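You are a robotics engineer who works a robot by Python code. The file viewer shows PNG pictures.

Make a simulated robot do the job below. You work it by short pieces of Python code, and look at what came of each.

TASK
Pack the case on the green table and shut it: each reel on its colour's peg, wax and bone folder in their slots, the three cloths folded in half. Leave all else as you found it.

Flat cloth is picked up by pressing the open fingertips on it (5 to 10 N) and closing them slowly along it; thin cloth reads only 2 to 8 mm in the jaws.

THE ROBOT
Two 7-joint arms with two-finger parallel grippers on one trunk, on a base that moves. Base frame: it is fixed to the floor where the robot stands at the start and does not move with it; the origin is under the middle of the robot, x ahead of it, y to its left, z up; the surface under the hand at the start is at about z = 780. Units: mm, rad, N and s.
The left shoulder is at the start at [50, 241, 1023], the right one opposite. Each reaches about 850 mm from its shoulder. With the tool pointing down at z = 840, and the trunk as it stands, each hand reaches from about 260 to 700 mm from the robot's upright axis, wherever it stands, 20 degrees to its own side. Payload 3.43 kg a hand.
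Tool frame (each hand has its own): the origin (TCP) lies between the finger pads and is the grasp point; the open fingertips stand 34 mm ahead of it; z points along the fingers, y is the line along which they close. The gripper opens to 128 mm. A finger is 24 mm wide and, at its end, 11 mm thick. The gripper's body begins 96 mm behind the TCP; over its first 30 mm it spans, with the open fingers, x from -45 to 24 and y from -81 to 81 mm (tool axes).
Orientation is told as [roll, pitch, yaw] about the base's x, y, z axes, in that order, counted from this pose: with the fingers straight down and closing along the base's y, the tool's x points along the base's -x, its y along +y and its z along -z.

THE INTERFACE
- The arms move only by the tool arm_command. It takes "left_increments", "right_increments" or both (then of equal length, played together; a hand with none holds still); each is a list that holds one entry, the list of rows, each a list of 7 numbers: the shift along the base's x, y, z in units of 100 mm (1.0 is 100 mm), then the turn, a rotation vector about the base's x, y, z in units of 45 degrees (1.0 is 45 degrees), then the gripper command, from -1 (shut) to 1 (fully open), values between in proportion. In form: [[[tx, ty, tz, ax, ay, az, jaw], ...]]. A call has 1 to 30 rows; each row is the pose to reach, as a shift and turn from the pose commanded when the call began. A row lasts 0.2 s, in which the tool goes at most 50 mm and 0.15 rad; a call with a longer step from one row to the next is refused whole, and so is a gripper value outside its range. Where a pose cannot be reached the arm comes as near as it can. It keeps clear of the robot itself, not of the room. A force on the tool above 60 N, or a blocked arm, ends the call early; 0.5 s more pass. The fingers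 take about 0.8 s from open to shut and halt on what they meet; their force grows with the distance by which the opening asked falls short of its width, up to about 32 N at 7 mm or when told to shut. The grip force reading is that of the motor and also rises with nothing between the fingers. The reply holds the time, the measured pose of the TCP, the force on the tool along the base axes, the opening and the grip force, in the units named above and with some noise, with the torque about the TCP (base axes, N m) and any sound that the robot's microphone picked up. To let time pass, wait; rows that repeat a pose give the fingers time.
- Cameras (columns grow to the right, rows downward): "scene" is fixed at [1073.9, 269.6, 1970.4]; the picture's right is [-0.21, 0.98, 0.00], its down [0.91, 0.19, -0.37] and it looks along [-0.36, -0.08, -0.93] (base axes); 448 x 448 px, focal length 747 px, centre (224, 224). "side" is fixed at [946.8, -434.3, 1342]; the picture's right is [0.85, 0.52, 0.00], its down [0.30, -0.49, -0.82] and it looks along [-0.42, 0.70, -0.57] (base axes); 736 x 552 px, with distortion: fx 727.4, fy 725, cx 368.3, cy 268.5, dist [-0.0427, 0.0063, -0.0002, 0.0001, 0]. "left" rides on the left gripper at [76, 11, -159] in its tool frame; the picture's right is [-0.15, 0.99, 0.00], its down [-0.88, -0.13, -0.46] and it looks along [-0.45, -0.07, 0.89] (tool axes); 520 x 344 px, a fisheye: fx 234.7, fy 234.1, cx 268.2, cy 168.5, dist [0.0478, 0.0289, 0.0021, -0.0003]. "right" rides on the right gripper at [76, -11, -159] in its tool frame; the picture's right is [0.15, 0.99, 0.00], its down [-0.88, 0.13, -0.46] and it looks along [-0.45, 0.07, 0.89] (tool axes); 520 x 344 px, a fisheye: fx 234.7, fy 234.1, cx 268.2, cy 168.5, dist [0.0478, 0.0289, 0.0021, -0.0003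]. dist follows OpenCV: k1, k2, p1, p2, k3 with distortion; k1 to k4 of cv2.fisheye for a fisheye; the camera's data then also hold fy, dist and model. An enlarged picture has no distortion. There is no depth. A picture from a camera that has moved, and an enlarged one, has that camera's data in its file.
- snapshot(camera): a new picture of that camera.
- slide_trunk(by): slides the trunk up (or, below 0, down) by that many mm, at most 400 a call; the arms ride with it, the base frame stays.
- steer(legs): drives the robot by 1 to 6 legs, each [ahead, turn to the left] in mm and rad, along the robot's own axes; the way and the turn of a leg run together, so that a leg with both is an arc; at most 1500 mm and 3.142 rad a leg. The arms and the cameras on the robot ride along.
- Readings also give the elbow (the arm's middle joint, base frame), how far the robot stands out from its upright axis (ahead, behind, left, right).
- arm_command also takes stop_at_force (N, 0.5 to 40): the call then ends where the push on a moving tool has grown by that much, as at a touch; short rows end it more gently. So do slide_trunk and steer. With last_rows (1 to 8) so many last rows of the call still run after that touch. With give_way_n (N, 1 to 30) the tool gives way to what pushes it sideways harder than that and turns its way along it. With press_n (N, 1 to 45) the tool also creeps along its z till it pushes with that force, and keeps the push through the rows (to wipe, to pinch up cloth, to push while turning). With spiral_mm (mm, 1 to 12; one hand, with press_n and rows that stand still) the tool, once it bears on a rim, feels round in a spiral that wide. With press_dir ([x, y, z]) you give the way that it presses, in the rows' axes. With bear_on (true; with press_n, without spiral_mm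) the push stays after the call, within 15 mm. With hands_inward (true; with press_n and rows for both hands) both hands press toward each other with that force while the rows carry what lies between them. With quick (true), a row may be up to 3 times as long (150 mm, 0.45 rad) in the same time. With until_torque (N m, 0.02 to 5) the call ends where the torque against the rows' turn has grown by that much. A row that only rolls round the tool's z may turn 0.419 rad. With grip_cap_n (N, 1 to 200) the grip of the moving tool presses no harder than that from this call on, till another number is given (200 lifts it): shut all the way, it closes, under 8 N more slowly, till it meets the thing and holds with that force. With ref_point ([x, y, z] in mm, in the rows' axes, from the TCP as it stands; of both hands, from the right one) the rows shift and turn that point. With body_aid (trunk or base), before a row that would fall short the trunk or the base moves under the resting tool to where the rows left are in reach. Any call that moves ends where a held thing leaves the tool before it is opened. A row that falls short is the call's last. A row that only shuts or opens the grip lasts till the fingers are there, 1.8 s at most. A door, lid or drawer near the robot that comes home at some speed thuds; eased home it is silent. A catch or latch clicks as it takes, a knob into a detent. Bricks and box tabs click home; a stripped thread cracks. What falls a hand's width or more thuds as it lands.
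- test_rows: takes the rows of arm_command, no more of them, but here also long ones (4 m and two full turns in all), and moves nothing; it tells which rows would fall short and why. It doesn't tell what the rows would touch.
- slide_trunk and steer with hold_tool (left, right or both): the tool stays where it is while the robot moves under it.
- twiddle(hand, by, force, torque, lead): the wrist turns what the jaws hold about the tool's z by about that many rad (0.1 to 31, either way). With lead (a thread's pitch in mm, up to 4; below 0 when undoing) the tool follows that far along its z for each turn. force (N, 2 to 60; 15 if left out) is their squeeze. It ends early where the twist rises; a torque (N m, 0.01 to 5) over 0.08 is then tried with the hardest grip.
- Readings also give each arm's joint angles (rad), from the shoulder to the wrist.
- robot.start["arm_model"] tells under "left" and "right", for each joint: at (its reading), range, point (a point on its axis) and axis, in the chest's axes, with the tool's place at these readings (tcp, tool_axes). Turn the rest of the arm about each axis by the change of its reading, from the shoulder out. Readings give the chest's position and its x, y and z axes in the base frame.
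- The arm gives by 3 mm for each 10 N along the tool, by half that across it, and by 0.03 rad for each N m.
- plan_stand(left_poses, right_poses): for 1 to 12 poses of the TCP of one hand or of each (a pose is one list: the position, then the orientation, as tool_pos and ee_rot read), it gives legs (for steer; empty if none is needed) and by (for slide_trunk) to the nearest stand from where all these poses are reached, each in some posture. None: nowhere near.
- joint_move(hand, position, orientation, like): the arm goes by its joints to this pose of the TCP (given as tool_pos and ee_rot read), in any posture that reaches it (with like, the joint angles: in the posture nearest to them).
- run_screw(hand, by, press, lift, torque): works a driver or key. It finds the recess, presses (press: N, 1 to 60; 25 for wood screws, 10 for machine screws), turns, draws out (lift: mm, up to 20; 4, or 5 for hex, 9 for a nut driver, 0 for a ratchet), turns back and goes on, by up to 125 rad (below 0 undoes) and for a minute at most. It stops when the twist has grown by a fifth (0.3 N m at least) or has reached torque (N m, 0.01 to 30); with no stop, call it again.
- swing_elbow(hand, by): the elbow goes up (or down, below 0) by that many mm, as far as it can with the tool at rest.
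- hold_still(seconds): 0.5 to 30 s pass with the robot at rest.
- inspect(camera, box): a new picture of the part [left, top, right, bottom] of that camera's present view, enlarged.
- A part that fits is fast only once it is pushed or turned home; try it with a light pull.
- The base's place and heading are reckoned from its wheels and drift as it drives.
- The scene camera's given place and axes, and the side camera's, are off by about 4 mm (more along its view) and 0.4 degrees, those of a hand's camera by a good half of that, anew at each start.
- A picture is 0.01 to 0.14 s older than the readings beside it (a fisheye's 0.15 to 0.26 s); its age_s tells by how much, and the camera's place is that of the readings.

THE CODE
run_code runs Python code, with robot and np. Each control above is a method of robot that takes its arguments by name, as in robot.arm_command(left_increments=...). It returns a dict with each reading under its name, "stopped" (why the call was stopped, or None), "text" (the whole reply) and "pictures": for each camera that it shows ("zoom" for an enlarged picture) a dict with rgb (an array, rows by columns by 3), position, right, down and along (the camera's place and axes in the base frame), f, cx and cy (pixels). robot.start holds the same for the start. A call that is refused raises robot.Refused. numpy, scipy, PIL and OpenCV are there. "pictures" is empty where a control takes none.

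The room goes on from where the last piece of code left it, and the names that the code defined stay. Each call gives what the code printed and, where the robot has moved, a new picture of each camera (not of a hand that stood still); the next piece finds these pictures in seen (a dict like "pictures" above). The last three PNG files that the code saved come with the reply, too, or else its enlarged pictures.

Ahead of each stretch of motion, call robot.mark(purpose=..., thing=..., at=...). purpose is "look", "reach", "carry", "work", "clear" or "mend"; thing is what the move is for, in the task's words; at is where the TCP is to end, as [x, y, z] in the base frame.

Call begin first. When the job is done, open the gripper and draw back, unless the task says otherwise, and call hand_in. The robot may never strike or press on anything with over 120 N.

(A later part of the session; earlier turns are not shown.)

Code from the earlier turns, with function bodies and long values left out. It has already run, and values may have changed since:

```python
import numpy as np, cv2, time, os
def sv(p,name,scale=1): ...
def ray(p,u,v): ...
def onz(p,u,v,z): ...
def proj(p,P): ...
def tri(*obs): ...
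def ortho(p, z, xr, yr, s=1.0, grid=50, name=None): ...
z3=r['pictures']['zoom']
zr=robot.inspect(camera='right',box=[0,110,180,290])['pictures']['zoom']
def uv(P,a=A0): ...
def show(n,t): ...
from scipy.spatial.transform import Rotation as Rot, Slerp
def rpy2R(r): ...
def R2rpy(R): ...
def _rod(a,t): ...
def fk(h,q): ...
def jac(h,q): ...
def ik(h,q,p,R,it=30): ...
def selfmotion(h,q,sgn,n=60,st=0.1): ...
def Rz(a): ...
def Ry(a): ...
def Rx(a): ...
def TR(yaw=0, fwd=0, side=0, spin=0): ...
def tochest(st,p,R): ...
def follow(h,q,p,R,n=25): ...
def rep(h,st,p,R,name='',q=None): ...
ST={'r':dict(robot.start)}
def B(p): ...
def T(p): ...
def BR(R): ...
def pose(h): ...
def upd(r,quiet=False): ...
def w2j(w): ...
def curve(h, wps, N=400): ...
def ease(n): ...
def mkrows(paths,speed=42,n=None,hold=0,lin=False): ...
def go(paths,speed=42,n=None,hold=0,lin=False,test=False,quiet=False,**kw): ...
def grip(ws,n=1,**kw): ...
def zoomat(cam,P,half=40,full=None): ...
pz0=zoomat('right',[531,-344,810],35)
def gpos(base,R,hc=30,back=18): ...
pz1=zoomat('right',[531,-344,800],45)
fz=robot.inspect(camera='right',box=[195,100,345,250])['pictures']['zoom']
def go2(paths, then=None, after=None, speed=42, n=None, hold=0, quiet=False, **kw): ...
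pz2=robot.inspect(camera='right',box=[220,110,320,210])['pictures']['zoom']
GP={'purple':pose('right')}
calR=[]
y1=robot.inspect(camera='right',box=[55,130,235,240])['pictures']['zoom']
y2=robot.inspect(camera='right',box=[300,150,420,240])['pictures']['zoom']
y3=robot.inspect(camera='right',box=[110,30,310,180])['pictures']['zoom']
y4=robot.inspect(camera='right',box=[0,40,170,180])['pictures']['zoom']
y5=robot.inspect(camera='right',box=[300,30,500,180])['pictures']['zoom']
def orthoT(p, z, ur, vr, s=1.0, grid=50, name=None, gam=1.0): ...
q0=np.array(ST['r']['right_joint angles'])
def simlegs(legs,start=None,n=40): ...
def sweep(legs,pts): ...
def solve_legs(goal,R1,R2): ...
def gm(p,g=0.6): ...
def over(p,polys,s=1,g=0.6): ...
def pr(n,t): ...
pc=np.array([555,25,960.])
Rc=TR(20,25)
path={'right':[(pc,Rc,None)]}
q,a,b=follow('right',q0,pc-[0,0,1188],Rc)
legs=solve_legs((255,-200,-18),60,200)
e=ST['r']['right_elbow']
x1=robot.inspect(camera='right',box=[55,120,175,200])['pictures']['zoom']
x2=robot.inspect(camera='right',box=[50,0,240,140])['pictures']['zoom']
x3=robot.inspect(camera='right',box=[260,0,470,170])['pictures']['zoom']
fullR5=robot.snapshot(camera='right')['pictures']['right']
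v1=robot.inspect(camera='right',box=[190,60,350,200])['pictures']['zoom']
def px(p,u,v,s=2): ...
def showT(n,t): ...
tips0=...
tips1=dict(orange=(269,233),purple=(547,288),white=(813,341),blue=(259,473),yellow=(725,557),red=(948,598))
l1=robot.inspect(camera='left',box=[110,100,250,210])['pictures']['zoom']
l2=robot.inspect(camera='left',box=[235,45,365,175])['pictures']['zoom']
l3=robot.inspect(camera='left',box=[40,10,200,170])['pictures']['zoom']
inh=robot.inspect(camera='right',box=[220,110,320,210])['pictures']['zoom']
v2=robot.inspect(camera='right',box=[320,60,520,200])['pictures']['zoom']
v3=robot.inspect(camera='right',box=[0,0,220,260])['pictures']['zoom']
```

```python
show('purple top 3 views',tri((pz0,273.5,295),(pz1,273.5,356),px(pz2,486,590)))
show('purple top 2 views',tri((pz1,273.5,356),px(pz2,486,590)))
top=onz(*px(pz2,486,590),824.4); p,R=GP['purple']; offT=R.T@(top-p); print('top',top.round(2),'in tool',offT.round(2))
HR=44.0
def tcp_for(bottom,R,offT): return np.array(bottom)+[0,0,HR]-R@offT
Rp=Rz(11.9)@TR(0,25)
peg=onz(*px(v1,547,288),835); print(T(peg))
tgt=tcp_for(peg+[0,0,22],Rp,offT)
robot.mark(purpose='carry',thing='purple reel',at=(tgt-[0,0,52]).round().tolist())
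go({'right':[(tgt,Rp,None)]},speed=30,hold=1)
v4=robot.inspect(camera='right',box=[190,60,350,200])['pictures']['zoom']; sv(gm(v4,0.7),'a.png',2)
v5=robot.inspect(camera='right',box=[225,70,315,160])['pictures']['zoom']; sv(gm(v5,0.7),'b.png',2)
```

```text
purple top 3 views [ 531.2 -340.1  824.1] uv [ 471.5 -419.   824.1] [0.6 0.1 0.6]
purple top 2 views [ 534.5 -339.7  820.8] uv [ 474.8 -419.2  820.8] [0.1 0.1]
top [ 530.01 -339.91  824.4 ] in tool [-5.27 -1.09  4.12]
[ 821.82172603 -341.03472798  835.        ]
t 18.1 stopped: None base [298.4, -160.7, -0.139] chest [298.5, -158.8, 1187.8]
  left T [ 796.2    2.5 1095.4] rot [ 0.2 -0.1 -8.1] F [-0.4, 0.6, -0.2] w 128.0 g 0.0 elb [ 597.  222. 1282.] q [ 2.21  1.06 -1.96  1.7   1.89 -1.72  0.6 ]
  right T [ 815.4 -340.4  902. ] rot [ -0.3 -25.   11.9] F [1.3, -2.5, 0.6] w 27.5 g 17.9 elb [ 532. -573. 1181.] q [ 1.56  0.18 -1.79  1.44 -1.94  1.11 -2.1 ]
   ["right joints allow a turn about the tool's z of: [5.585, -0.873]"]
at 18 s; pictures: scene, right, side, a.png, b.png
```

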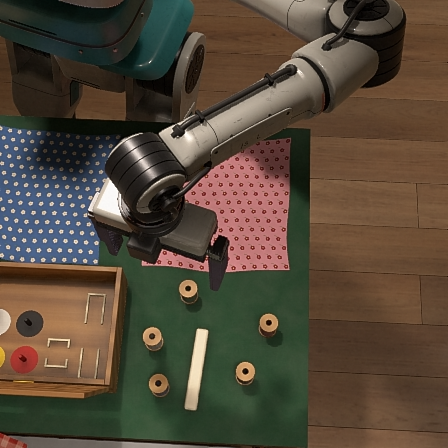

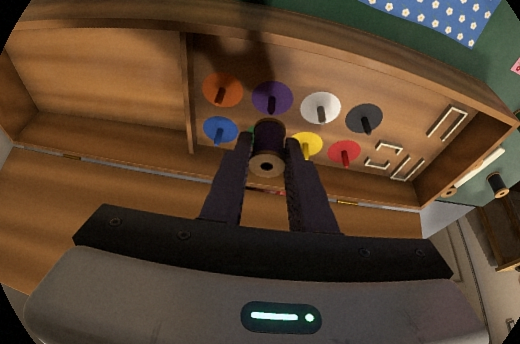

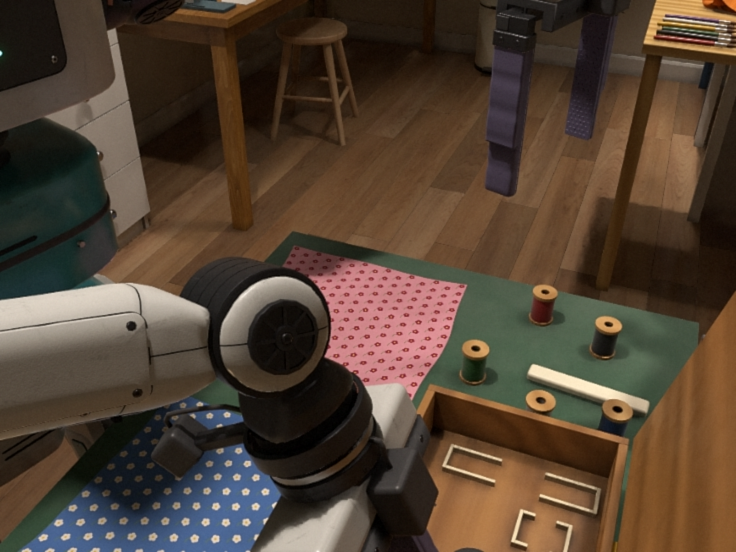

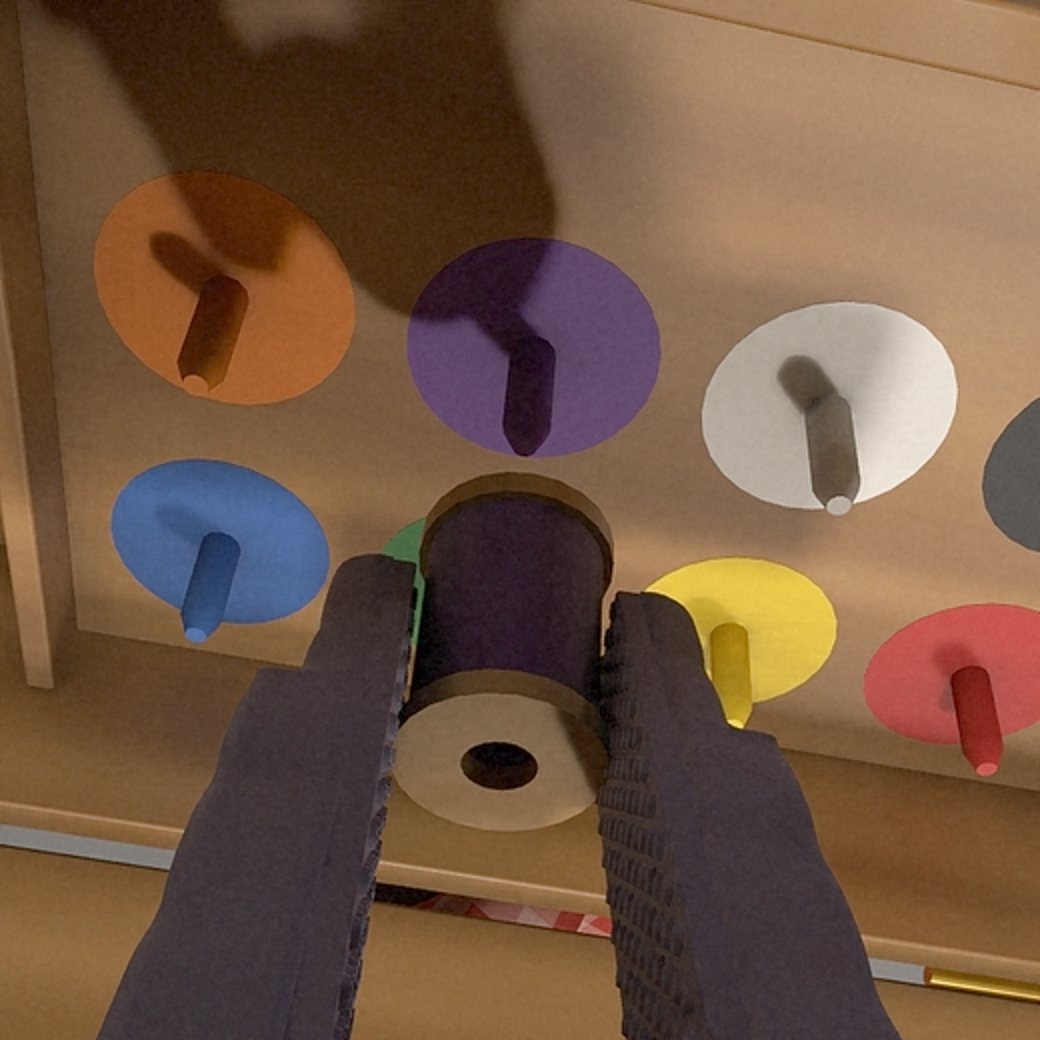

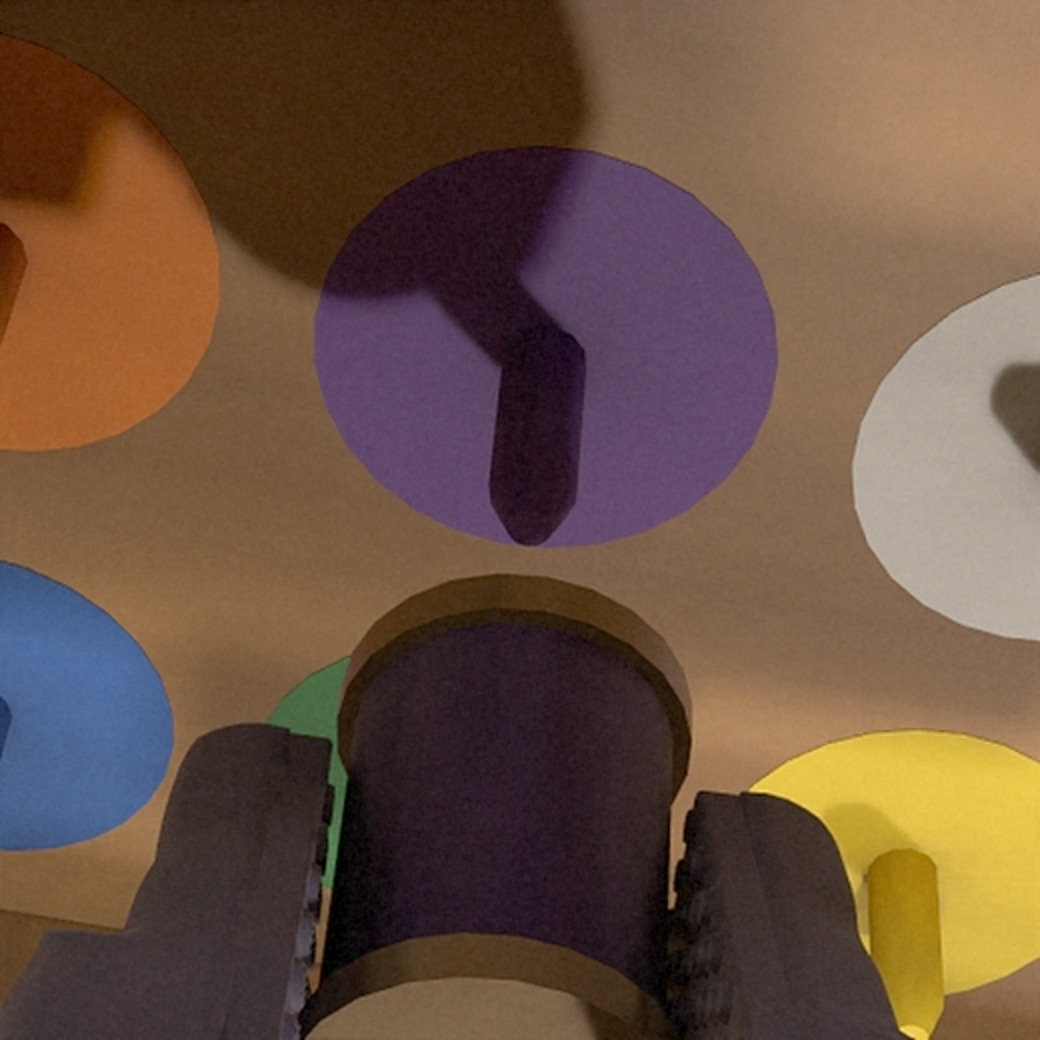

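```python
tips4=dict(orange=(195,384),purple=(526,446),white=(838,505),blue=(195,635),red=(987,768))
for k in tips4: showT(k,tri(px(v1,*tips1[k]),px(v4,*tips4[k])))
tipsL=dict(orange=(141,756),purple=(261,694),white=(386,637))
for k in tipsL: showT(k+' +left',tri(px(v1,*tips1[k]),px(v4,*tips4[k]),px(l1,*tipsL[k])))
from scipy import ndimage as ndi
from scipy.optimize import least_squares
from scipy.spatial import cKDTree
def flowers(p):
    im=p['rgb'].astype(np.float32); im=cv2.GaussianBlur(im,(0,0),0.8); r,g,b=im[...,0],im[...,1],im[...,2]; s=r+g+b+1e-3
    red=((r>1.9*g)&(r>1.5*b)&(r>50))
    white=(b/s<0.36)&(b/s>0.2)&(r/s<0.45)&(s>200)&(ndi.uniform_filter(((b>1.35*r)&(b>1.1*g)).astype(float),25)>0.3)
    out=[]
    for m in(red,white):
        m=ndi.binary_fill_holes(m); L,n=ndi.label(m)
        for i,sl in enumerate(ndi.find_objects(L)):
            mm=L[sl]==i+1;a=mm.sum()
            if a<25 or a>2500 or sl[0].start==0 or sl[1].start==0 or sl[0].stop==m.shape[0] or sl[1].stop==m.shape[1]: continue
            yy,xx=np.nonzero(mm); u=xx.mean()+sl[1].start+0.5; v=yy.mean()+sl[0].start+0.5
            c=onz(p,u,v,782.5); ar=np.linalg.norm(np.cross(onz(p,u+1,v,782.5)-c,onz(p,u,v+1,782.5)-c))*a
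            out.append((u,v,c[0],c[1],ar))
    out=np.array(out).reshape(-1,5); 
    if len(out):
        med=np.median(out[:,4]); out=out[(out[:,4]>0.8*med)&(out[:,4]<1.25*med)]
    return out
viewsR=[(0,zr),(0,z3),(0,pz0),(1,pz1),(1,fz),(2,calR[0]),(2,calR[1]),(3,y1),(3,y2),(3,y3),(3,y4),(3,y5),(4,x1),(4,x2),(4,x3)]
FL=[flowers(p) for _,p in viewsR]; print([len(f) for f in FL])
def cluster(views,FL,rad=5):
    C=[];obs=[]
    for vi,f in enumerate(FL):
        for u,v,x,y,_ in f:
            d=np.linalg.norm(np.array(C)-[x,y],axis=1) if C else np.array([99])
            if d.min()<rad: j=int(d.argmin())
            else: C.append([x,y]); j=len(C)-1
            obs.append((vi,j,u,v))
    keep={j for j in range(len(C)) if len({views[o[0]][0] for o in obs if o[1]==j})>=2}
    return [o for o in obs if o[1] in keep]
obsR=cluster(viewsR,FL); print(len(obsR))
def camfix(p,c):
    # c = [dx,dy,dz (mm, camera axes), rx,ry,rz (rad, camera axes)]
    M=np.column_stack([p['right'],p['down'],p['along']]); M=Rot.from_matrix(M).as_matrix(); q=dict(p)
    q['position']=np.array(p['position'])+M@c[:3]; M2=M@Rot.from_rotvec(c[3:6]).as_matrix()
    q['right'],q['down'],q['along']=M2.T; return q
def calib(views,obs,zprior=None):
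    npose=max(v[0] for v in views)+1
    vi=np.array([o[0] for o in obs]); jj=np.unique([o[1] for o in obs],return_inverse=True)[1]
    D=np.array([[(o[2]-views[o[0]][1]['cx'])/views[o[0]][1]['f'],(o[3]-views[o[0]][1]['cy'])/views[o[0]][1]['f'],1] for o in obs])
    def res(x):
        c=x[:6]*[1,1,1,1e-3,1e-3,1e-3]; z=x[6]; E=x[7:].reshape(npose,6); P=np.zeros((len(obs),2))
        for k,(pi,p) in enumerate(views):
            m=vi==k
            if not m.any():continue
            q=camfix(p,c+E[pi]*[1,1,1,1e-3,1e-3,1e-3]); d=D[m]@np.array([q['right'],q['down'],q['along']])
            P[m]=(q['position']+d*((z-q['position'][2])/d[:,2])[:,None])[:,:2]
        mean=np.stack([np.bincount(jj,P[:,i])/np.bincount(jj) for i in(0,1)],1)
        return np.r_[((P-mean[jj])/0.4).ravel(),x[:3]/2.5,x[3:6]/4.5,(E/[.5,.5,.5,1.5,1.5,1.5]).ravel(),[(z-zprior[0])/zprior[1]] if zprior else []]
    s=least_squares(res,np.r_[np.zeros(6),782.5,np.zeros(npose*6)],loss='soft_l1')
    cov=np.linalg.inv(s.jac.T@s.jac)
    print('c',s.x[:7].round(2),'sd',np.sqrt(np.diag(cov))[:7].round(2),'rms mm',np.sqrt(np.median(s.fun[:2*len(obs)]**2))*0.4); print(s.x[7:].reshape(-1,6).round(1))
    return s.x[:6]*[1,1,1,1e-3,1e-3,1e-3]
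cR=calib(viewsR,obsR)
```

```text
orange T [ 822.7 -394.9  833.7] [0.3 0.3]
purple T [ 823.7 -341.1  832.1] [0.3 0.3]
white T [ 825.1 -286.9  829.9] [0.5 0.5]
blue T [ 882.2 -394.8  833. ] [0.4 0.4]
red T [ 886.9 -230.5  827.5] [0.5 0.5]
orange +left T [ 822.7 -394.5  831.2] [1.5 1.8 3.2]
purple +left T [ 822.  -340.5  831.6] [1.7 2.  3.7]
white +left T [ 822.  -287.4  832.1] [1.2 1.6 2.7]
[0, 16, 33, 11, 41, 72, 133, 88, 66, 163, 17, 132, 27, 181, 140]
958
c [-4.1000e-01 -4.6000e-01  1.8800e+00  7.8000e-01  1.5000e-01  2.3900e+00
  7.8236e+02] sd [1.92 1.28 1.64 1.19 1.7  1.67 1.82] rms mm 0.04847706298823523
[[ 0.1 -0.1 -0.   0.1 -0.5 -0.7]
 [ 0.2 -0.3  0.2  0.3  0.7  0.8]
 [-0.1  0.1 -0.2  0.2 -0.4  0.2]
 [-0.2 -0.1  0.4 -1.  -0.8 -0.8]
 [ 0.   0.7 -0.3  0.4  1.3  0.9]]
at 18 s; pictures: none, as the robot has not moved
```

```python
class BA:
    def __init__(s): s.views=[];s.poses={};s.obs=[];s.x=None;s.C=[];s.sol={}
    def view(s,p,cam,pose,stand):
        for i,v in enumerate(s.views):
            if v[0] is p: return i
        s.poses.setdefault((cam,pose),len(s.poses)); s.views.append((p,cam,(cam,pose),stand)); return len(s.views)-1
    def idx(s,p): return [i for i,v in enumerate(s.views) if v[0] is p][0]
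    def add(s,name,p,u,v,sig=1.0): s.obs.append((s.idx(p),name,u+0.5,v+0.5,sig))
    def addflowers(s,p,rad=5.5,step=1):
        i=s.idx(p); q=s.fix(i)
        for u,v,x,y,_ in flowers(q)[::step]:
            d=np.linalg.norm(np.array(s.C)-[x,y],axis=1) if s.C else np.array([99])
            if d.min()<rad: j=int(d.argmin())
            else: s.C.append([x,y]); j=len(s.C)-1
            s.obs.append((i,'f%d'%j,u,v,1.0))
    def fix(s,i,sol=None):
        sol=sol or s.sol; p,cam,pk,st=s.views[i]; k=np.array([1,1,1,1e-3,1e-3,1e-3])
        q=camfix(p,(sol.get(cam,np.zeros(6))+sol.get(pk,np.zeros(6)))*k)
        d=sol.get(('st',st),np.zeros(3))
        if d.any():
            Rd=Rz(np.degrees(d[2]*1e-3)); c=np.array([700,-150,0.]); q['position']=Rd@(q['position']-c)+c+[d[0],d[1],0]
            for a in('right','down','along'): q[a]=Rd@q[a]
        return q
    def solve(s,ref,extra=None):
        names={}
        for o in s.obs: names.setdefault(o[1],set()).add(s.views[o[0]][2])
        O=[o for o in s.obs if len(names[o[1]])>=2]; nm=sorted({o[1] for o in O}); ni={n:i for i,n in enumerate(nm)}
        jj=np.array([ni[o[1]] for o in O]); vi=np.array([o[0] for o in O]); sg=np.array([o[4] for o in O]); isf=np.array([n[0]=='f' and n[1].isdigit() for n in nm])
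        D=np.array([[(o[2]-s.views[o[0]][0]['cx'])/s.views[o[0]][0]['f'],(o[3]-s.views[o[0]][0]['cy'])/s.views[o[0]][0]['f'],1] for o in O]); D/=np.linalg.norm(D,axis=1)[:,None]
        keys=['left','right']+list(s.poses)+[('st',k) for k in sorted({v[3] for v in s.views}) if k!=ref]
        sz=[3 if k[0]=='st' else 6 for k in keys]; sd=np.concatenate([[2.5]*3+[4.]*3 if isinstance(k,str) else [15,15,20.] if k[0]=='st' else [.45]*3+[1.1]*3 for k in keys])
        ms=[np.nonzero(vi==k)[0] for k in range(len(s.views))]
        def unpack(x): 
            sol=dict(zip(keys,np.split(x[1:],np.cumsum(sz)[:-1]))); sol['z0']=x[0]; return sol
        def res(x,full=False):
            sol=unpack(x);o=np.zeros((len(O),3));d=o.copy()
            for k,m in enumerate(ms):
                if len(m): q=s.fix(k,sol); o[m]=q['position']; d[m]=D[m]@np.array([q['right'],q['down'],q['along']])
            M=(np.eye(3)-d[:,:,None]*d[:,None,:])/sg[:,None,None]**2; A=np.zeros((len(nm),3,3));b=np.zeros((len(nm),3))
            np.add.at(A,jj,M);np.add.at(b,jj,np.einsum('nij,nj->ni',M,o)); A[isf,2,2]+=1e3;b[isf,2]+=1e3*x[0]
            X=np.linalg.solve(A,b[...,None])[...,0]; e=np.cross(X[jj]-o,d)
            if full: return X,e
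            ex=extra(sol,{n:X[ni[n]] for n in nm if not isf[ni[n]]}) if extra else []
            return np.r_[(e/(0.25*sg[:,None])).ravel(),x[1:]/sd,(x[0]-782)/3,ex]
        x0=np.r_[s.sol.get('z0',782.4),np.concatenate([s.sol.get(k,np.zeros(n)) for k,n in zip(keys,sz)])]
        r=least_squares(res,x0,loss='soft_l1',max_nfev=40); s.sol=unpack(r.x); X,e=res(r.x,True)
        s.X={n:X[i] for n,i in ni.items()}; en=np.linalg.norm(e,axis=1)
        s.C=[list(s.X.get('f%d'%j,np.r_[c,0])[:2]) for j,c in enumerate(s.C)]
        print('z0',round(r.x[0],2),'median err',np.median(en).round(2),'n>1mm',(en>1).sum(),'of',len(en)); 
        for k in keys:
            if isinstance(k,str) or k[0]=='st': print(' ',k,s.sol[k].round(2))
        s.err={n:en[jj==i].round(1) for n,i in ni.items() if not isf[i]}
    def report(s,pre=''):
        for n in s.err:
            if n.startswith(pre): print('  ',n,T(s.X[n]).round(1),s.err[n])
ba=BA()
for pi,p in viewsR: ba.view(p,'right',pi,0)
for p in(v1,v2,v3,inh): ba.view(p,'right',5,1)
for p in(v4,v5): ba.view(p,'right',6,1)
for p in(l1,l2,l3): ba.view(p,'left',5,1)
for pi,p in viewsR[1:]: ba.addflowers(p)
for k in tips0: ba.add('peg_'+k,*px(x1,*tips0[k]))
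for k in tips1: ba.add('peg_'+k,*px(v1,*tips1[k]))
for k in tips4: ba.add('peg_'+k,*px(v4,*tips4[k]))
for k in tipsL: ba.add('peg_'+k,*px(l1,*tipsL[k]),sig=1.5)
for k,a in dict(green=(439,459),red=(821,561),black=(617,668),yellow=(78,101)).items(): ba.add('reel_'+k,*px(y2,*a))
for k,a in dict(green=(230,291),red=(814,237),black=(777,595),white=(191,674),blue=(356,874)).items(): ba.add('reel_'+k,*px(l2,*a))
ba.add('reel_purple',pz0,273.5,295);ba.add('reel_purple',pz1,273.5,356)
ba.solve(ref=1); ba.report()
for p in(l1,l2,l3,v2): ba.addflowers(p)
ba.solve(ref=1); ba.report()
sv(gm(v2,0.7),'a.png',2); sv(gm(v3,0.7),'b.png',2); sv(gm(l3,0.7),'c.png',2)
```

```text
z0 781.63 median err 0.07 n>1mm 0 of 986
  left [ 0.89  1.91 -2.75 -2.86 -0.55 -2.69]
  right [-0.73 -0.92  2.35  0.9   0.37  2.45]
  ('st', 0) [5.67 1.49 3.56]
   peg_blue [ 881.6 -394.8  832.8] [0.1 0.1 0. ]
   peg_orange [ 823.5 -395.   832.6] [0.1 0.1 0.1 0.4]
   peg_purple [ 823.  -341.6  832.7] [0.1 0.2 0.2 0.7]
   peg_red [ 881.1 -235.1  833.2] [0.1 0.2 0.3]
   peg_white [ 823.2 -288.6  832.8] [0.1 0.1 0.1 0.1]
   peg_yellow [ 881.5 -288.2  833. ] [0.2 0.2]
   reel_black [884.1 114.3 822.4] [0.1 0.1]
   reel_green [755.   16.1 822.2] [0. 0.]
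   reel_purple [ 477.5 -419.2  822.8] [0.1 0.1]
   reel_red [804.8 148.  822.6] [0.1 0.1]
z0 781.57 median err 0.08 n>1mm 0 of 1214
  left [-0.21  2.11 -2.15 -2.18 -0.59 -1.99]
  right [-0.2  -0.96  2.61  0.64  0.18  1.98]
  ('st', 0) [6.45 0.92 2.14]
   peg_blue [ 880.7 -394.1  833.7] [0.1 0.1 0. ]
   peg_orange [ 822.7 -394.3  833.6] [0.1 0.  0.1 0.2]
   peg_purple [ 822.4 -341.1  833.6] [0.1 0.3 0.2 0.9]
   peg_red [ 880.4 -235.1  833.9] [0.2 0.1 0.3]
   peg_white [ 822.6 -288.5  833.6] [0.2 0.  0.1 0.3]
   peg_yellow [ 880.8 -288.   833.7] [0.2 0.2]
   reel_black [883.5 112.9 823.1] [0. 0.]
   reel_green [754.7  15.1 822.9] [0. 0.]
   reel_purple [ 478.2 -419.2  822.7] [0.1 0.1]
   reel_red [804.4 146.6 823.2] [0.2 0.2]
at 18 s; pictures: a.png, b.png, c.png
```

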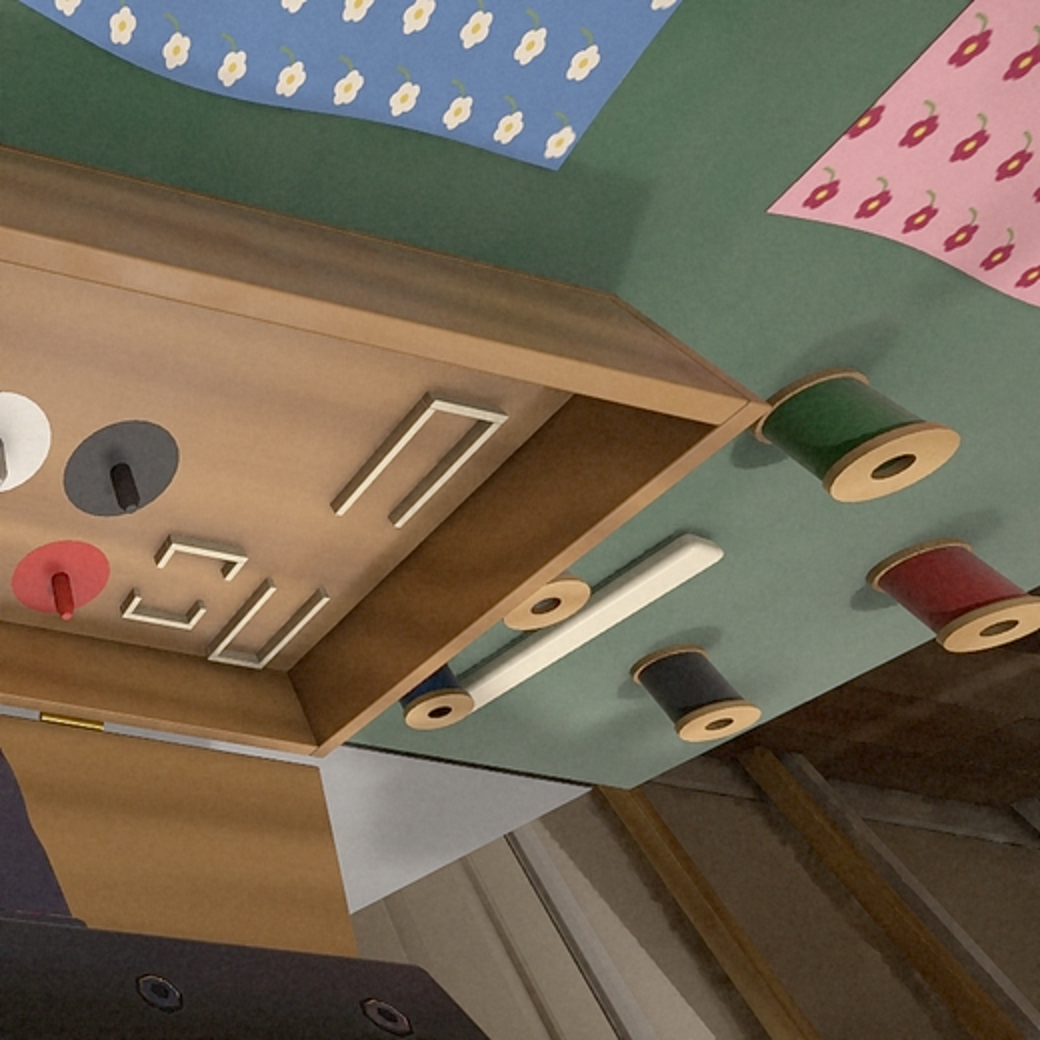

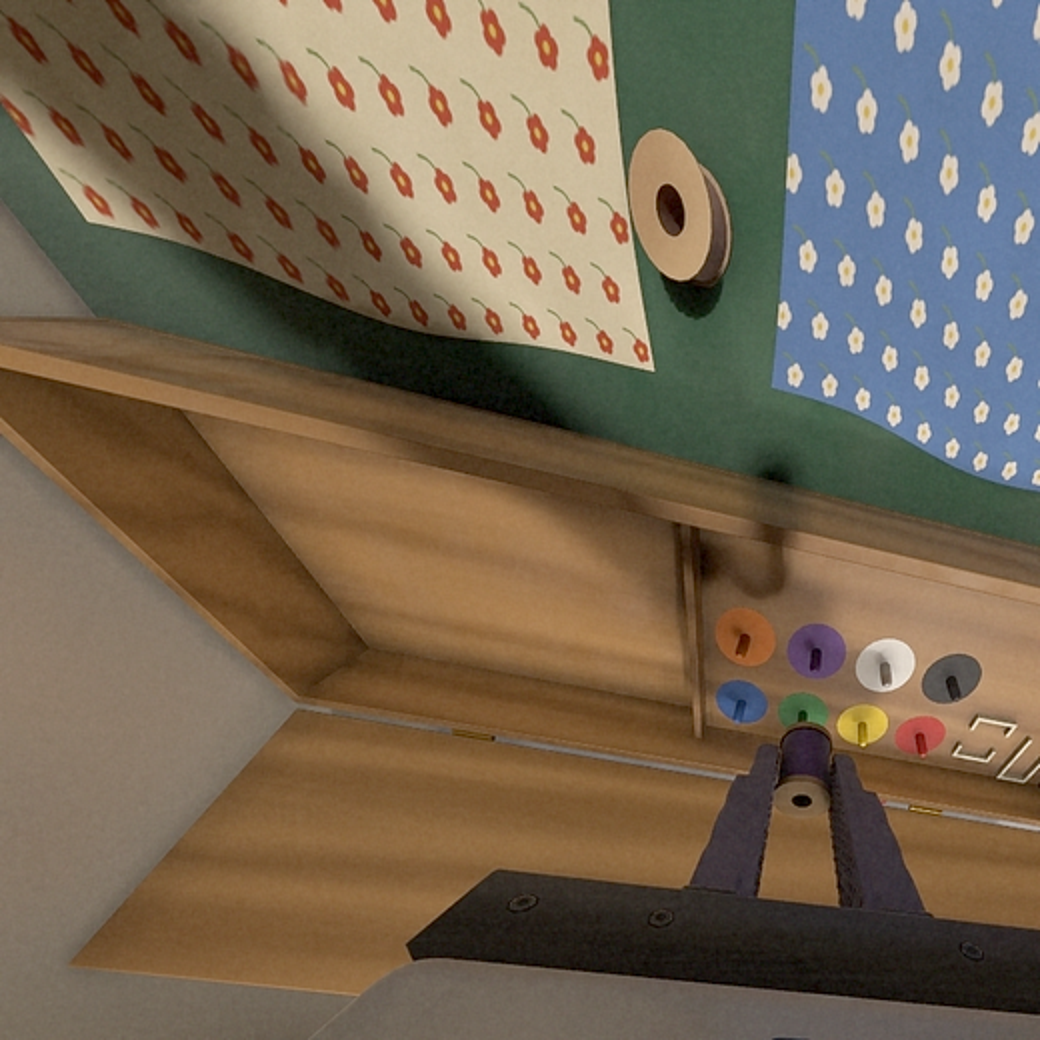

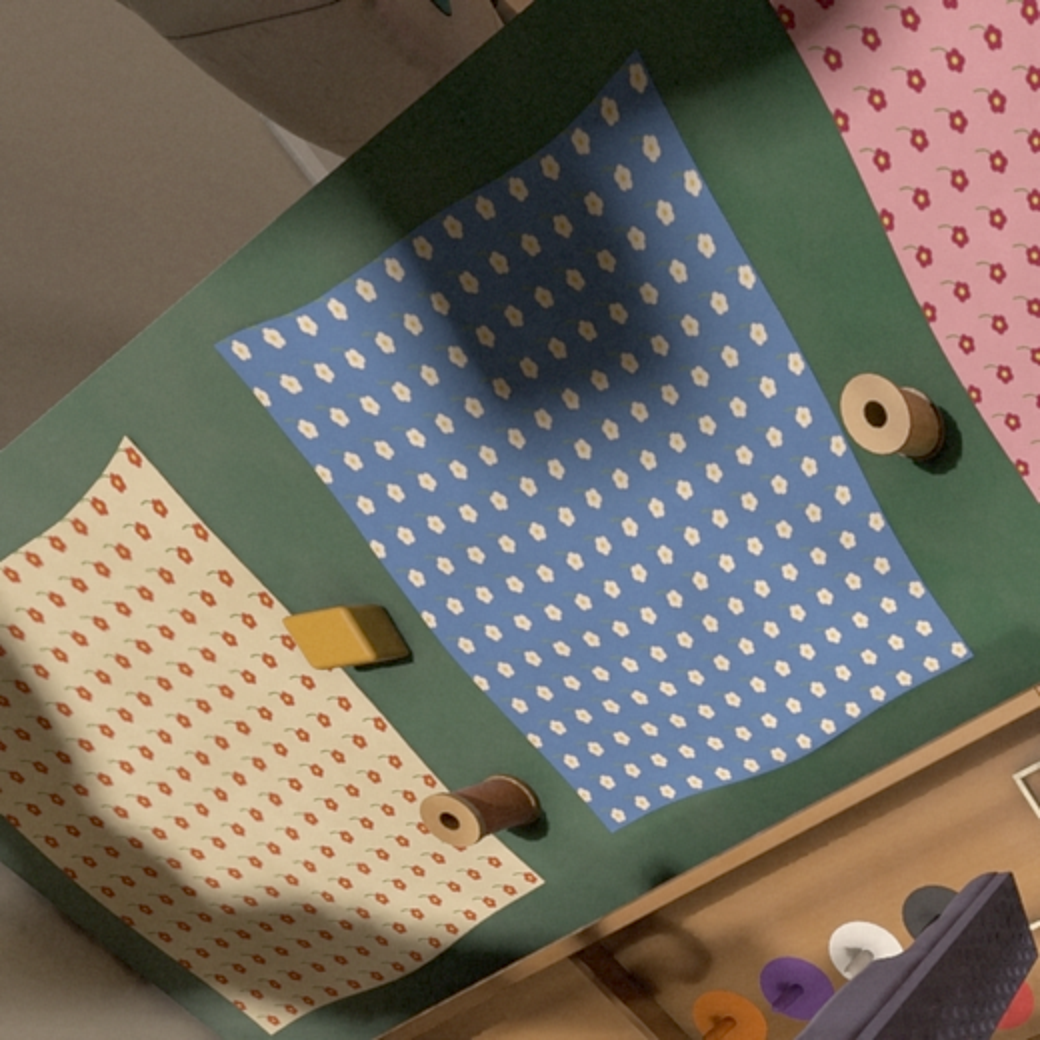

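```python
for k,a in dict(green=(894,466),red=(998,628),black=(720,724),white=(546,605),blue=(440,711)).items(): ba.add('reel_'+k,*px(v2,*a))
ba.add('peg_black',*px(x1,824,603)) if False else None
ba.add('peg_black',*px(v2,131,508)); ba.add('peg_red',*px(v2,67,615))
ba.add('reel_orange',*px(v3,670,209));ba.add('reel_orange',*px(l3,449,821));ba.add('reel_orange',*px(y1,632,371));ba.add('reel_orange',*px(fz,501.5,770))
ba.add('reel_yellow',*px(l3,876,414))
ba.addflowers(v3)
# slot rails (middle of the rail's top at corners and ends)
for n,a,b in [('fs_NR',(438,404),(679,296)),('fs_NL',(502,417),(749,262)),('fs_mR',(338,512),(762,426)),('fs_mL',(399,524),(831,392)),
              ('fs_m2R',(272,589),(832,534)),('fs_m2L',(324,598),(899,502)),('fs_FR',(214,657),(903,647)),('fs_FL',(261,665),(968,618)),
              ('ws_NL',(242,560),(752,530)),('ws_FR',(127,617),(744,666)),('ws_FL',(192,626),(822,633))]:
    ba.add('s'+n,*px(v2,*a),sig=2); ba.add('s'+n,*px(l1,*b),sig=2)
ba.add('case_LF',*px(v2,771,405),sig=2);ba.add('case_LF',*px(l1,736,128),sig=2)
ba.add('case_LB',*px(v2,318,757),sig=2);ba.add('case_LB',*px(l1,1036,686),sig=4)
ba.add('case_RF',*px(y1,108,503),sig=3);ba.add('case_RF',*px(zr,331,387),sig=6)
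ba.add('case_floorRB',*px(y1,413,562),sig=3);ba.add('case_floorRB',*px(v3,368,648),sig=3)
ba.add('div_B',*px(x1,243,598),sig=2);ba.add('div_B',*px(v1,118,531),sig=2);ba.add('div_B',*px(v4,40,687),sig=2)
ba.add('floor_divB',*px(x1,289,561),sig=2);ba.add('floor_divB',*px(v1,148,486),sig=2);ba.add('floor_divB',*px(v4,77,629),sig=2)
ba.add('lid_RT',*px(v3,71,962),sig=4);ba.add('lid_RT',*px(zr,243,745),sig=6)
ba.solve(ref=1); ba.report()
K6=np.array([1,1,1,1e-3,1e-3,1e-3])
def cal(p,cam): return camfix(p,ba.sol[cam]*K6)
ztop=np.mean([ba.X[n][2] for n in ba.X if n.startswith('reel_')]); print('ztop',ztop)
top=onz(*px(cal(pz2,'right'),486.5,590.5),ztop); p,R=GP['purple']; offT=R.T@(top-p); print('in tool',offT.round(2))
HR=ztop-780
p,R=pose('right'); bot=p+R@offT-[0,0,HR]; print('bottom now',T(bot).round(1))
print('peg by this view',T(onz(*px(cal(v5,'right'),530,531),ba.X['peg_purple'][2])).round(1), ba.sol[('right',6)].round(2))
```

```text
z0 781.61 median err 0.08 n>1mm 2 of 1279
  left [-0.19  1.97 -1.97 -2.32 -0.64 -2.56]
  right [-0.35 -0.87  2.61  0.62  0.17  1.83]
  ('st', 0) [6.59 1.01 2.44]
   case_LB [917.3 -95.4 859.7] [0.3 1.2]
   case_LF [735.9 -89.9 856. ] [0.1 0.1]
   case_RF [ 747.8 -742.6  849. ] [0.3 1.3]
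   case_floorRB [ 916.5 -724.3  785.6] [0.3 0.3]
   div_B [ 912.6 -427.9  826.9] [0.2 0.1 0.1]
   floor_divB [ 912.4 -424.5  809.8] [0.1 0.1 0.2]
   lid_RT [ 961.3 -725.1 1038.2] [0.4 0.8]
   peg_black [ 822.6 -235.2  833.4] [0. 0.]
   peg_blue [ 881.2 -394.3  833.6] [0.1 0.1 0. ]
   peg_orange [ 823.  -394.5  833.5] [0.  0.1 0.1 0.1]
   peg_purple [ 822.6 -341.2  833.5] [0.1 0.3 0.2 0.9]
   peg_red [ 880.6 -235.1  833.8] [0.2 0.2 0.3 0.2]
   peg_white [ 822.8 -288.5  833.6] [0.2 0.  0.1 0.4]
   peg_yellow [ 881.1 -288.1  833.6] [0.2 0.2]
   reel_black [883.1 112.8 823.3] [0.1 0.2 0.2]
   reel_blue [908.5 -19.9 822.8] [0.1 0.1]
   reel_green [754.6  15.  823. ] [0.1 0.  0.1]
   reel_orange [ 659.5 -428.1  822.7] [0.1 0.1 0.  0.1]
   reel_purple [ 478.4 -419.3  822.7] [0.1 0.1]
   reel_red [804.4 146.5 823. ] [0.1 0.3 0.2]
   reel_white [835.7 -36.2 823. ] [0. 0.]
   reel_yellow [ 610.8 -107.4  822.5] [0.1 0.1]
   sfs_FL [ 905.8 -118.9  815.8] [0.3 0.3]
   sfs_FR [ 905.8 -144.3  816.1] [0.3 0.3]
   sfs_NL [ 770.5 -120.   815.8] [0.8 0.8]
   sfs_NR [ 770.5 -144.9  816. ] [0.4 0.4]
   sfs_m2L [ 859.4 -119.2  814.8] [0.3 0.3]
   sfs_m2R [ 859.6 -144.8  815.3] [0.2 0.2]
   sfs_mL [ 817.1 -119.2  815.8] [0.1 0.1]
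   sfs_mR [ 817.6 -145.4  814.9] [0.1 0.1]
   sws_FL [ 888.9 -166.4  816.3] [0.4 0.4]
   sws_FR [ 889.5 -198.2  816.1] [0.7 0.7]
   sws_NL [ 847.1 -167.7  816. ] [0.5 0.5]
ztop 822.8794517883409
in tool [-5.06 -1.39  5.7 ]
bottom now [ 822.4 -341.5  856.1]
peg by this view [ 822.7 -342.1  833.5] [ 0.31  0.53 -0.8  -0.72  0.6   0.14]
at 18 s; pictures: none, as the robot has not moved
```

```python
ZF=810.0
p,R=pose('right'); d=B([822.7,-342.0,ZF])-bot; print(d)
go({'right':[(p+[d[0],d[1],-15],None,None),(p+d+[0,0,-0.5],None,None)]},speed=7,lin=True,stop_at_force=8)
p,R=pose('right'); print('bottom',T(p+R@offT-[0,0,HR]).round(1))
c1=robot.inspect(camera='right',box=[220,100,320,200])['pictures']['zoom']; sv(gm(c1,0.6),'a.png',1.5)
```

```text
[  0.33969486  -0.44735974 -46.09236752]
t 20.3 stopped: None base [298.4, -160.6, -0.139] chest [298.4, -158.7, 1187.8]
  left T [ 796.2    2.6 1095.4] rot [ 0.2 -0.1 -8.1] F [-0.5, 0.5, -0.1] w 128.0 g 0.2 elb [ 597.  222. 1282.] q [ 2.21  1.06 -1.96  1.7   1.89 -1.72  0.6 ]
  right T [ 816.  -341.   855.8] rot [ -0.3 -25.   11.9] F [-1.9, -3.0, 0.4] w 27.5 g 17.4 elb [ 533. -566. 1156.] q [ 1.48  0.16 -1.84  1.39 -2.    1.04 -2.08]
   ["right joints allow a turn about the tool's z of: [5.585, -1.047]"]
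bottom [ 823.  -342.1  809.9]
at 20 s; pictures: scene, right, side, a.png
```

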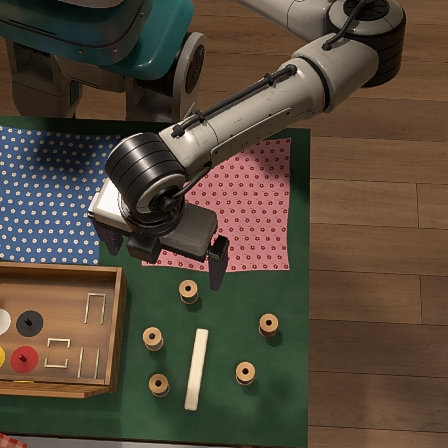

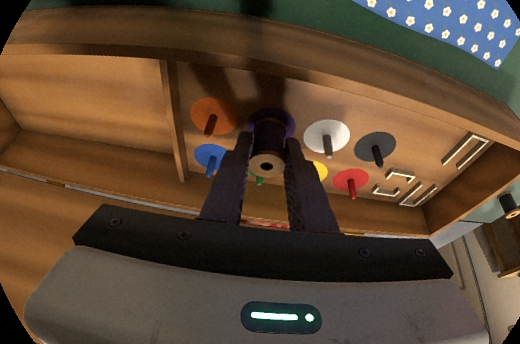

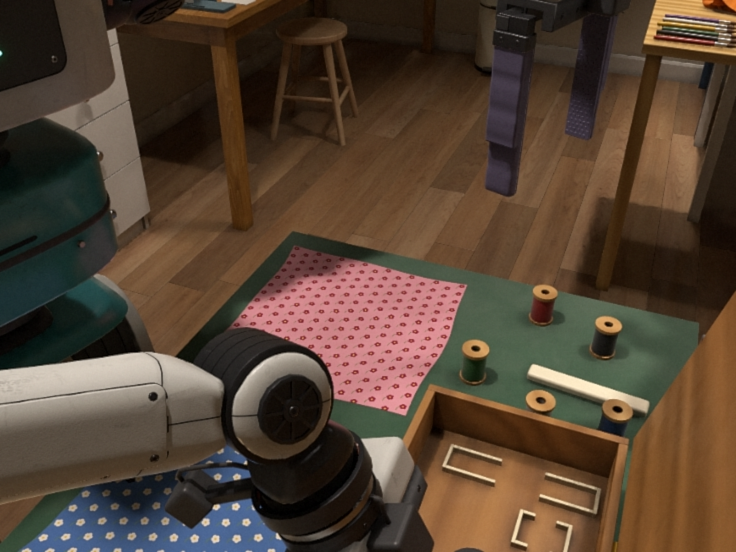

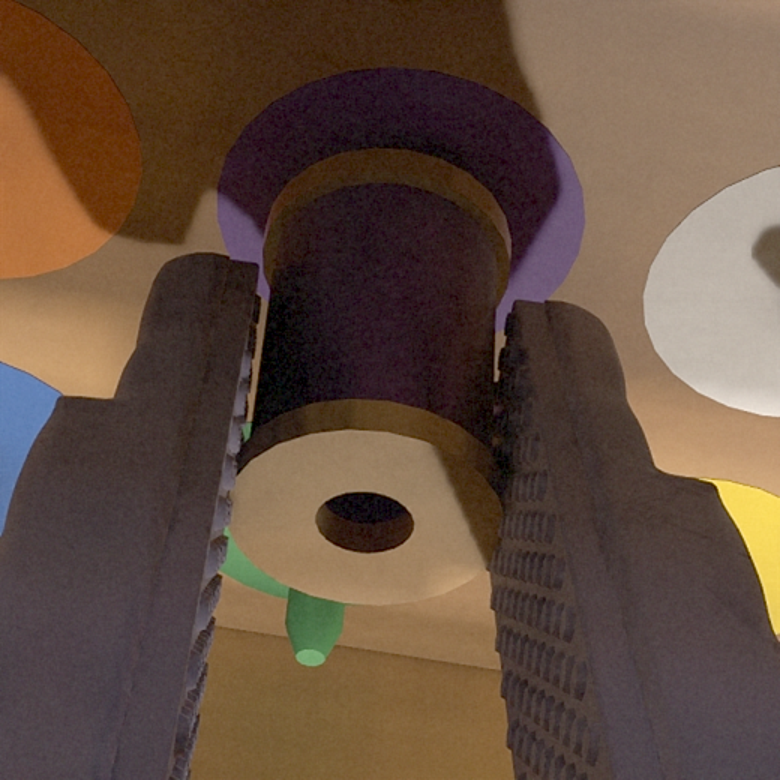

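```python
def fitcirc(P):
    A=np.c_[2*P[:,:2],np.ones(len(P))]; b=(P[:,:2]**2).sum(1); c=np.linalg.lstsq(A,b,rcond=None)[0]; r=np.sqrt(c[2]+c[0]**2+c[1]**2)
    return c[:2],r,np.linalg.norm(P[:,:2]-c[:2],axis=1)-r
def disc(p,c0,z,rad=22,span=4):
    im=cv2.GaussianBlur(p['rgb'].astype(np.float32),(0,0),0.7); ch=im/(im.sum(2,keepdims=True)+8); pts=[]
    for a in np.linspace(0,2*np.pi,90,endpoint=False):
        rr=np.linspace(rad-span,rad+span,81); P=np.c_[c0[0]+rr*np.cos(a),c0[1]+rr*np.sin(a),z+0*rr]; q=(proj(p,P)-0.5).astype(np.float32)
        if q.min()<2 or q.max()>515: continue
        s=cv2.remap(ch,q[None,:,0],q[None,:,1],cv2.INTER_LINEAR)[0]; g=np.linalg.norm(s[6:]-s[:-6],axis=1); pts.append(P[g.argmax()+3])
    pts=np.array(pts)
    for th in(1.5,0.8,0.4,0.3):
        c,r,e=fitcirc(pts); pts=pts[np.abs(e)<th]
    return c,r,len(pts)
for nme,p in(('v1',v1),('v4',v4)):
    q=ba.fix(ba.idx(p))
    for k in('orange','white','purple'):
        o=[]
        for z in(804,807,810):
            c,r,n=disc(q,ba.X['peg_'+k],z); o.append((z,(T([*c,0])-T(ba.X['peg_'+k]))[:2].round(1).tolist(),round(r,2),n))
        print(nme,k,o)
```

```text
v1 orange [(804, [2.9, -0.7], np.float64(22.79), 80), (807, [1.2, -0.2], np.float64(22.54), 82), (810, [-0.5, 0.1], np.float64(22.28), 83)]
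v1 white [(804, [2.8, 1.6], np.float64(22.55), 90), (807, [1.1, 0.7], np.float64(22.32), 90), (810, [-0.6, -0.1], np.float64(22.06), 90)]
v1 purple [(804, [3.1, 0.1], np.float64(22.3), 90), (807, [1.4, -0.0], np.float64(22.04), 90), (810, [-0.3, -0.3], np.float64(21.78), 90)]
v4 orange [(804, [3.5, -0.6], np.float64(22.78), 66), (807, [1.5, -0.1], np.float64(22.52), 71), (810, [-0.6, 0.4], np.float64(22.21), 83)]
v4 white [(804, [3.4, 1.6], np.float64(22.54), 79), (807, [1.4, 0.7], np.float64(22.29), 87), (810, [-0.6, -0.3], np.float64(21.96), 87)]
v4 purple [(804, [3.7, 0.2], np.float64(22.3), 87), (807, [1.7, -0.0], np.float64(22.04), 89), (810, [-0.4, -0.3], np.float64(21.72), 85)]
at 20 s; pictures: none, as the robot has not moved
```

```python
ZF=809.0
def chest():
    s=ST['r']; return np.array(s['chest position'],float),Rot.from_matrix(np.array(s['chest axes'],float).T).as_matrix()
def simpath(h,wps,q=None,ch=None,verbose=True):
    c,Rc=ch or chest(); q=np.array(ST['r'][h+'_joint angles']) if q is None else q; Es=[]
    for w in wps:
        p,R=w[0],w[1]; pc,RR=Rc.T@(np.array(p)-c),Rc.T@R
        p0,Ra,_,_=fk(h,q); rv=Rot.from_matrix(RR@Ra.T).as_rotvec(); worst=0
        for s in np.linspace(0,1,15)[1:]:
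            q,a,b=ik(h,q,p0+(pc-p0)*s,Rot.from_rotvec(rv*s).as_matrix()@Ra,it=25); worst=max(worst,a); Es.append(T(Rc@fk(h,q)[2][3]+c))
        if verbose: print('  ',h,T(p).round(),'q',q.round(2),'elbow',Es[-1].round(),'minv',round(min(e[1] for e in Es[-14:])),'err',round(worst,1))
    return q
def lowelbow(h,q,dz=-400):
    o=selfmotion(h,q,1,st=0.05); z0=fk(h,q)[2][3][2]
    for qq,e in o:
        if e[2]-z0<=dz: return qq
    return min(o,key=lambda t:t[1][2])[0] if o else q
p,R=pose('right'); org=ba.X['reel_orange'].copy(); org[2]=780
for yaw in(0,-25):
  Ro=BR(TR(yaw,25)); og=gpos(org,Ro); Rq=BR(TR(3,25))
  W=[(p+[0,0,70],R),(og+B([-25,0,95]),Ro),(og,Ro),(og+[0,0,100],Ro),(B([816,-394,855]),Rq),(B([816,-394,930]),Rq),(B([620,-530,960]),BR(TR(-15,20)))]
  print('yaw',yaw); simpath('right',W)
  print('low elbow'); q=lowelbow('right',np.array(ST['r']['right_joint angles']),-150); simpath('right',W,q)
print(chest())
```

```text
yaw 0
   right [ 816. -341.  926.] q [ 1.6   0.19 -1.77  1.45 -1.9   1.14 -2.12] elbow [ 531. -575. 1193.] minv -575 err 0.0
   right [ 627. -428.  921.] q [ 1.66  0.72 -1.87  2.3  -2.12  1.25 -1.74] elbow [ 425. -703. 1204.] minv -703 err 0.0
   right [ 652. -428.  826.] q [ 1.46  0.64 -1.98  2.1  -2.37  1.11 -1.71] elbow [ 444. -686. 1151.] minv -702 err 0.0
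   right [ 652. -428.  926.] q [ 1.67  0.69 -1.85  2.21 -2.08  1.22 -1.79] elbow [ 434. -696. 1208.] minv -696 err 0.0
   right [ 816. -394.  855.] q [ 1.5   0.29 -1.85  1.43 -1.98  0.99 -2.17] elbow [ 515. -603. 1160.] minv -691 err 0.0
   right [ 816. -394.  930.] q [ 1.62  0.32 -1.78  1.5  -1.86  1.1  -2.21] elbow [ 511. -612. 1199.] minv -612 err 0.0
   right [ 620. -530.  960.] q [ 1.78  0.98 -1.83  2.24 -1.87  1.32 -1.87] elbow [ 352. -739. 1222.] minv -739 err 0.0
low elbow
   right [ 816. -341.  926.] q [ 1.01  0.05 -0.95  1.45 -2.55  1.64 -2.5 ] elbow [ 503. -528. 1031.] minv -528 err 0.0
   right [ 627. -428.  921.] q [ 0.67  0.53 -0.84  2.3  -2.49  1.88 -2.29] elbow [ 379. -639.  981.] minv -639 err 0.0
   right [ 652. -428.  826.] q [ 0.54  0.55 -0.95  2.1  -2.67  1.59 -2.36] elbow [ 348. -634.  960.] minv -639 err 0.0
   right [ 652. -428.  926.] q [ 0.72  0.49 -0.83  2.21 -2.48  1.87 -2.32] elbow [ 395. -633.  986.] minv -635 err 0.0
   right [ 816. -394.  855.] q [ 0.88  0.18 -0.95  1.43 -2.57  1.47 -2.59] elbow [ 470. -558. 1002.] minv -629 err 0.0
   right [ 816. -394.  930.] q [ 1.    0.17 -0.89  1.5  -2.5   1.64 -2.58] elbow [ 490. -561. 1031.] minv -561 err 0.0
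   right [ 620. -530.  960.] q [ 0.72  0.68 -0.59  2.24 -2.27  2.01 -2.23] elbow [ 361. -678. 1011.] minv -678 err 0.1
yaw -25
   right [ 816. -341.  926.] q [ 1.6   0.19 -1.77  1.45 -1.9   1.14 -2.12] elbow [ 531. -575. 1193.] minv -575 err 0.0
   right [ 628. -425.  921.] q [ 1.65  0.55 -1.84  2.24 -2.09  1.48 -1.24] elbow [ 467. -667. 1204.] minv -667 err 0.0
   right [ 653. -425.  826.] q [ 1.47  0.47 -1.98  2.04 -2.31  1.34 -1.23] elbow [ 480. -650. 1150.] minv -666 err 0.0
   right [ 653. -425.  926.] q [ 1.66  0.52 -1.83  2.15 -2.06  1.45 -1.3 ] elbow [ 472. -662. 1207.] minv -662 err 0.0
   right [ 816. -394.  855.] q [ 1.51  0.28 -1.86  1.43 -1.97  0.98 -2.16] elbow [ 516. -603. 1163.] minv -659 err 0.0
   right [ 816. -394.  930.] q [ 1.63  0.32 -1.79  1.5  -1.85  1.09 -2.2 ] elbow [ 511. -611. 1202.] minv -611 err 0.0
   right [ 620. -530.  960.] q [ 1.8   0.98 -1.85  2.24 -1.86  1.31 -1.86] elbow [ 352. -738. 1225.] minv -738 err 0.0
low elbow
   right [ 816. -341.  926.] q [ 1.01  0.05 -0.95  1.45 -2.55  1.64 -2.5 ] elbow [ 503. -528. 1031.] minv -528 err 0.0
   right [ 628. -425.  921.] q [ 0.87  0.47 -1.08  2.24 -2.5   2.01 -1.7 ] elbow [ 425. -633. 1012.] minv -633 err 1.7
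   right [ 653. -425.  826.] q [ 0.76  0.49 -1.22  2.04 -2.68  1.73 -1.74] elbow [ 400. -631.  988.] minv -634 err 0.0
   right [ 653. -425.  926.] q [ 0.91  0.44 -1.07  2.15 -2.49  1.98 -1.74] elbow [ 437. -628. 1019.] minv -631 err 0.0
   right [ 816. -394.  855.] q [ 1.02  0.26 -1.16  1.43 -2.41  1.37 -2.46] elbow [ 482. -584. 1036.] minv -627 err 0.0
   right [ 816. -394.  930.] q [ 1.13  0.26 -1.1   1.5  -2.32  1.52 -2.46] elbow [ 496. -589. 1067.] minv -589 err 0.0
   right [ 620. -530.  960.] q [ 0.93  0.86 -0.86  2.24 -2.11  1.81 -2.08] elbow [ 354. -716. 1070.] minv -716 err 0.0
(array([ 298.4, -158.7, 1187.8]), array([[ 0.99016631,  0.13989524,  0.        ],
       [-0.13989524,  0.99016631, -0.        ],
       [-0.        ,  0.        ,  1.        ]]))
at 20 s; pictures: none, as the robot has not moved
```

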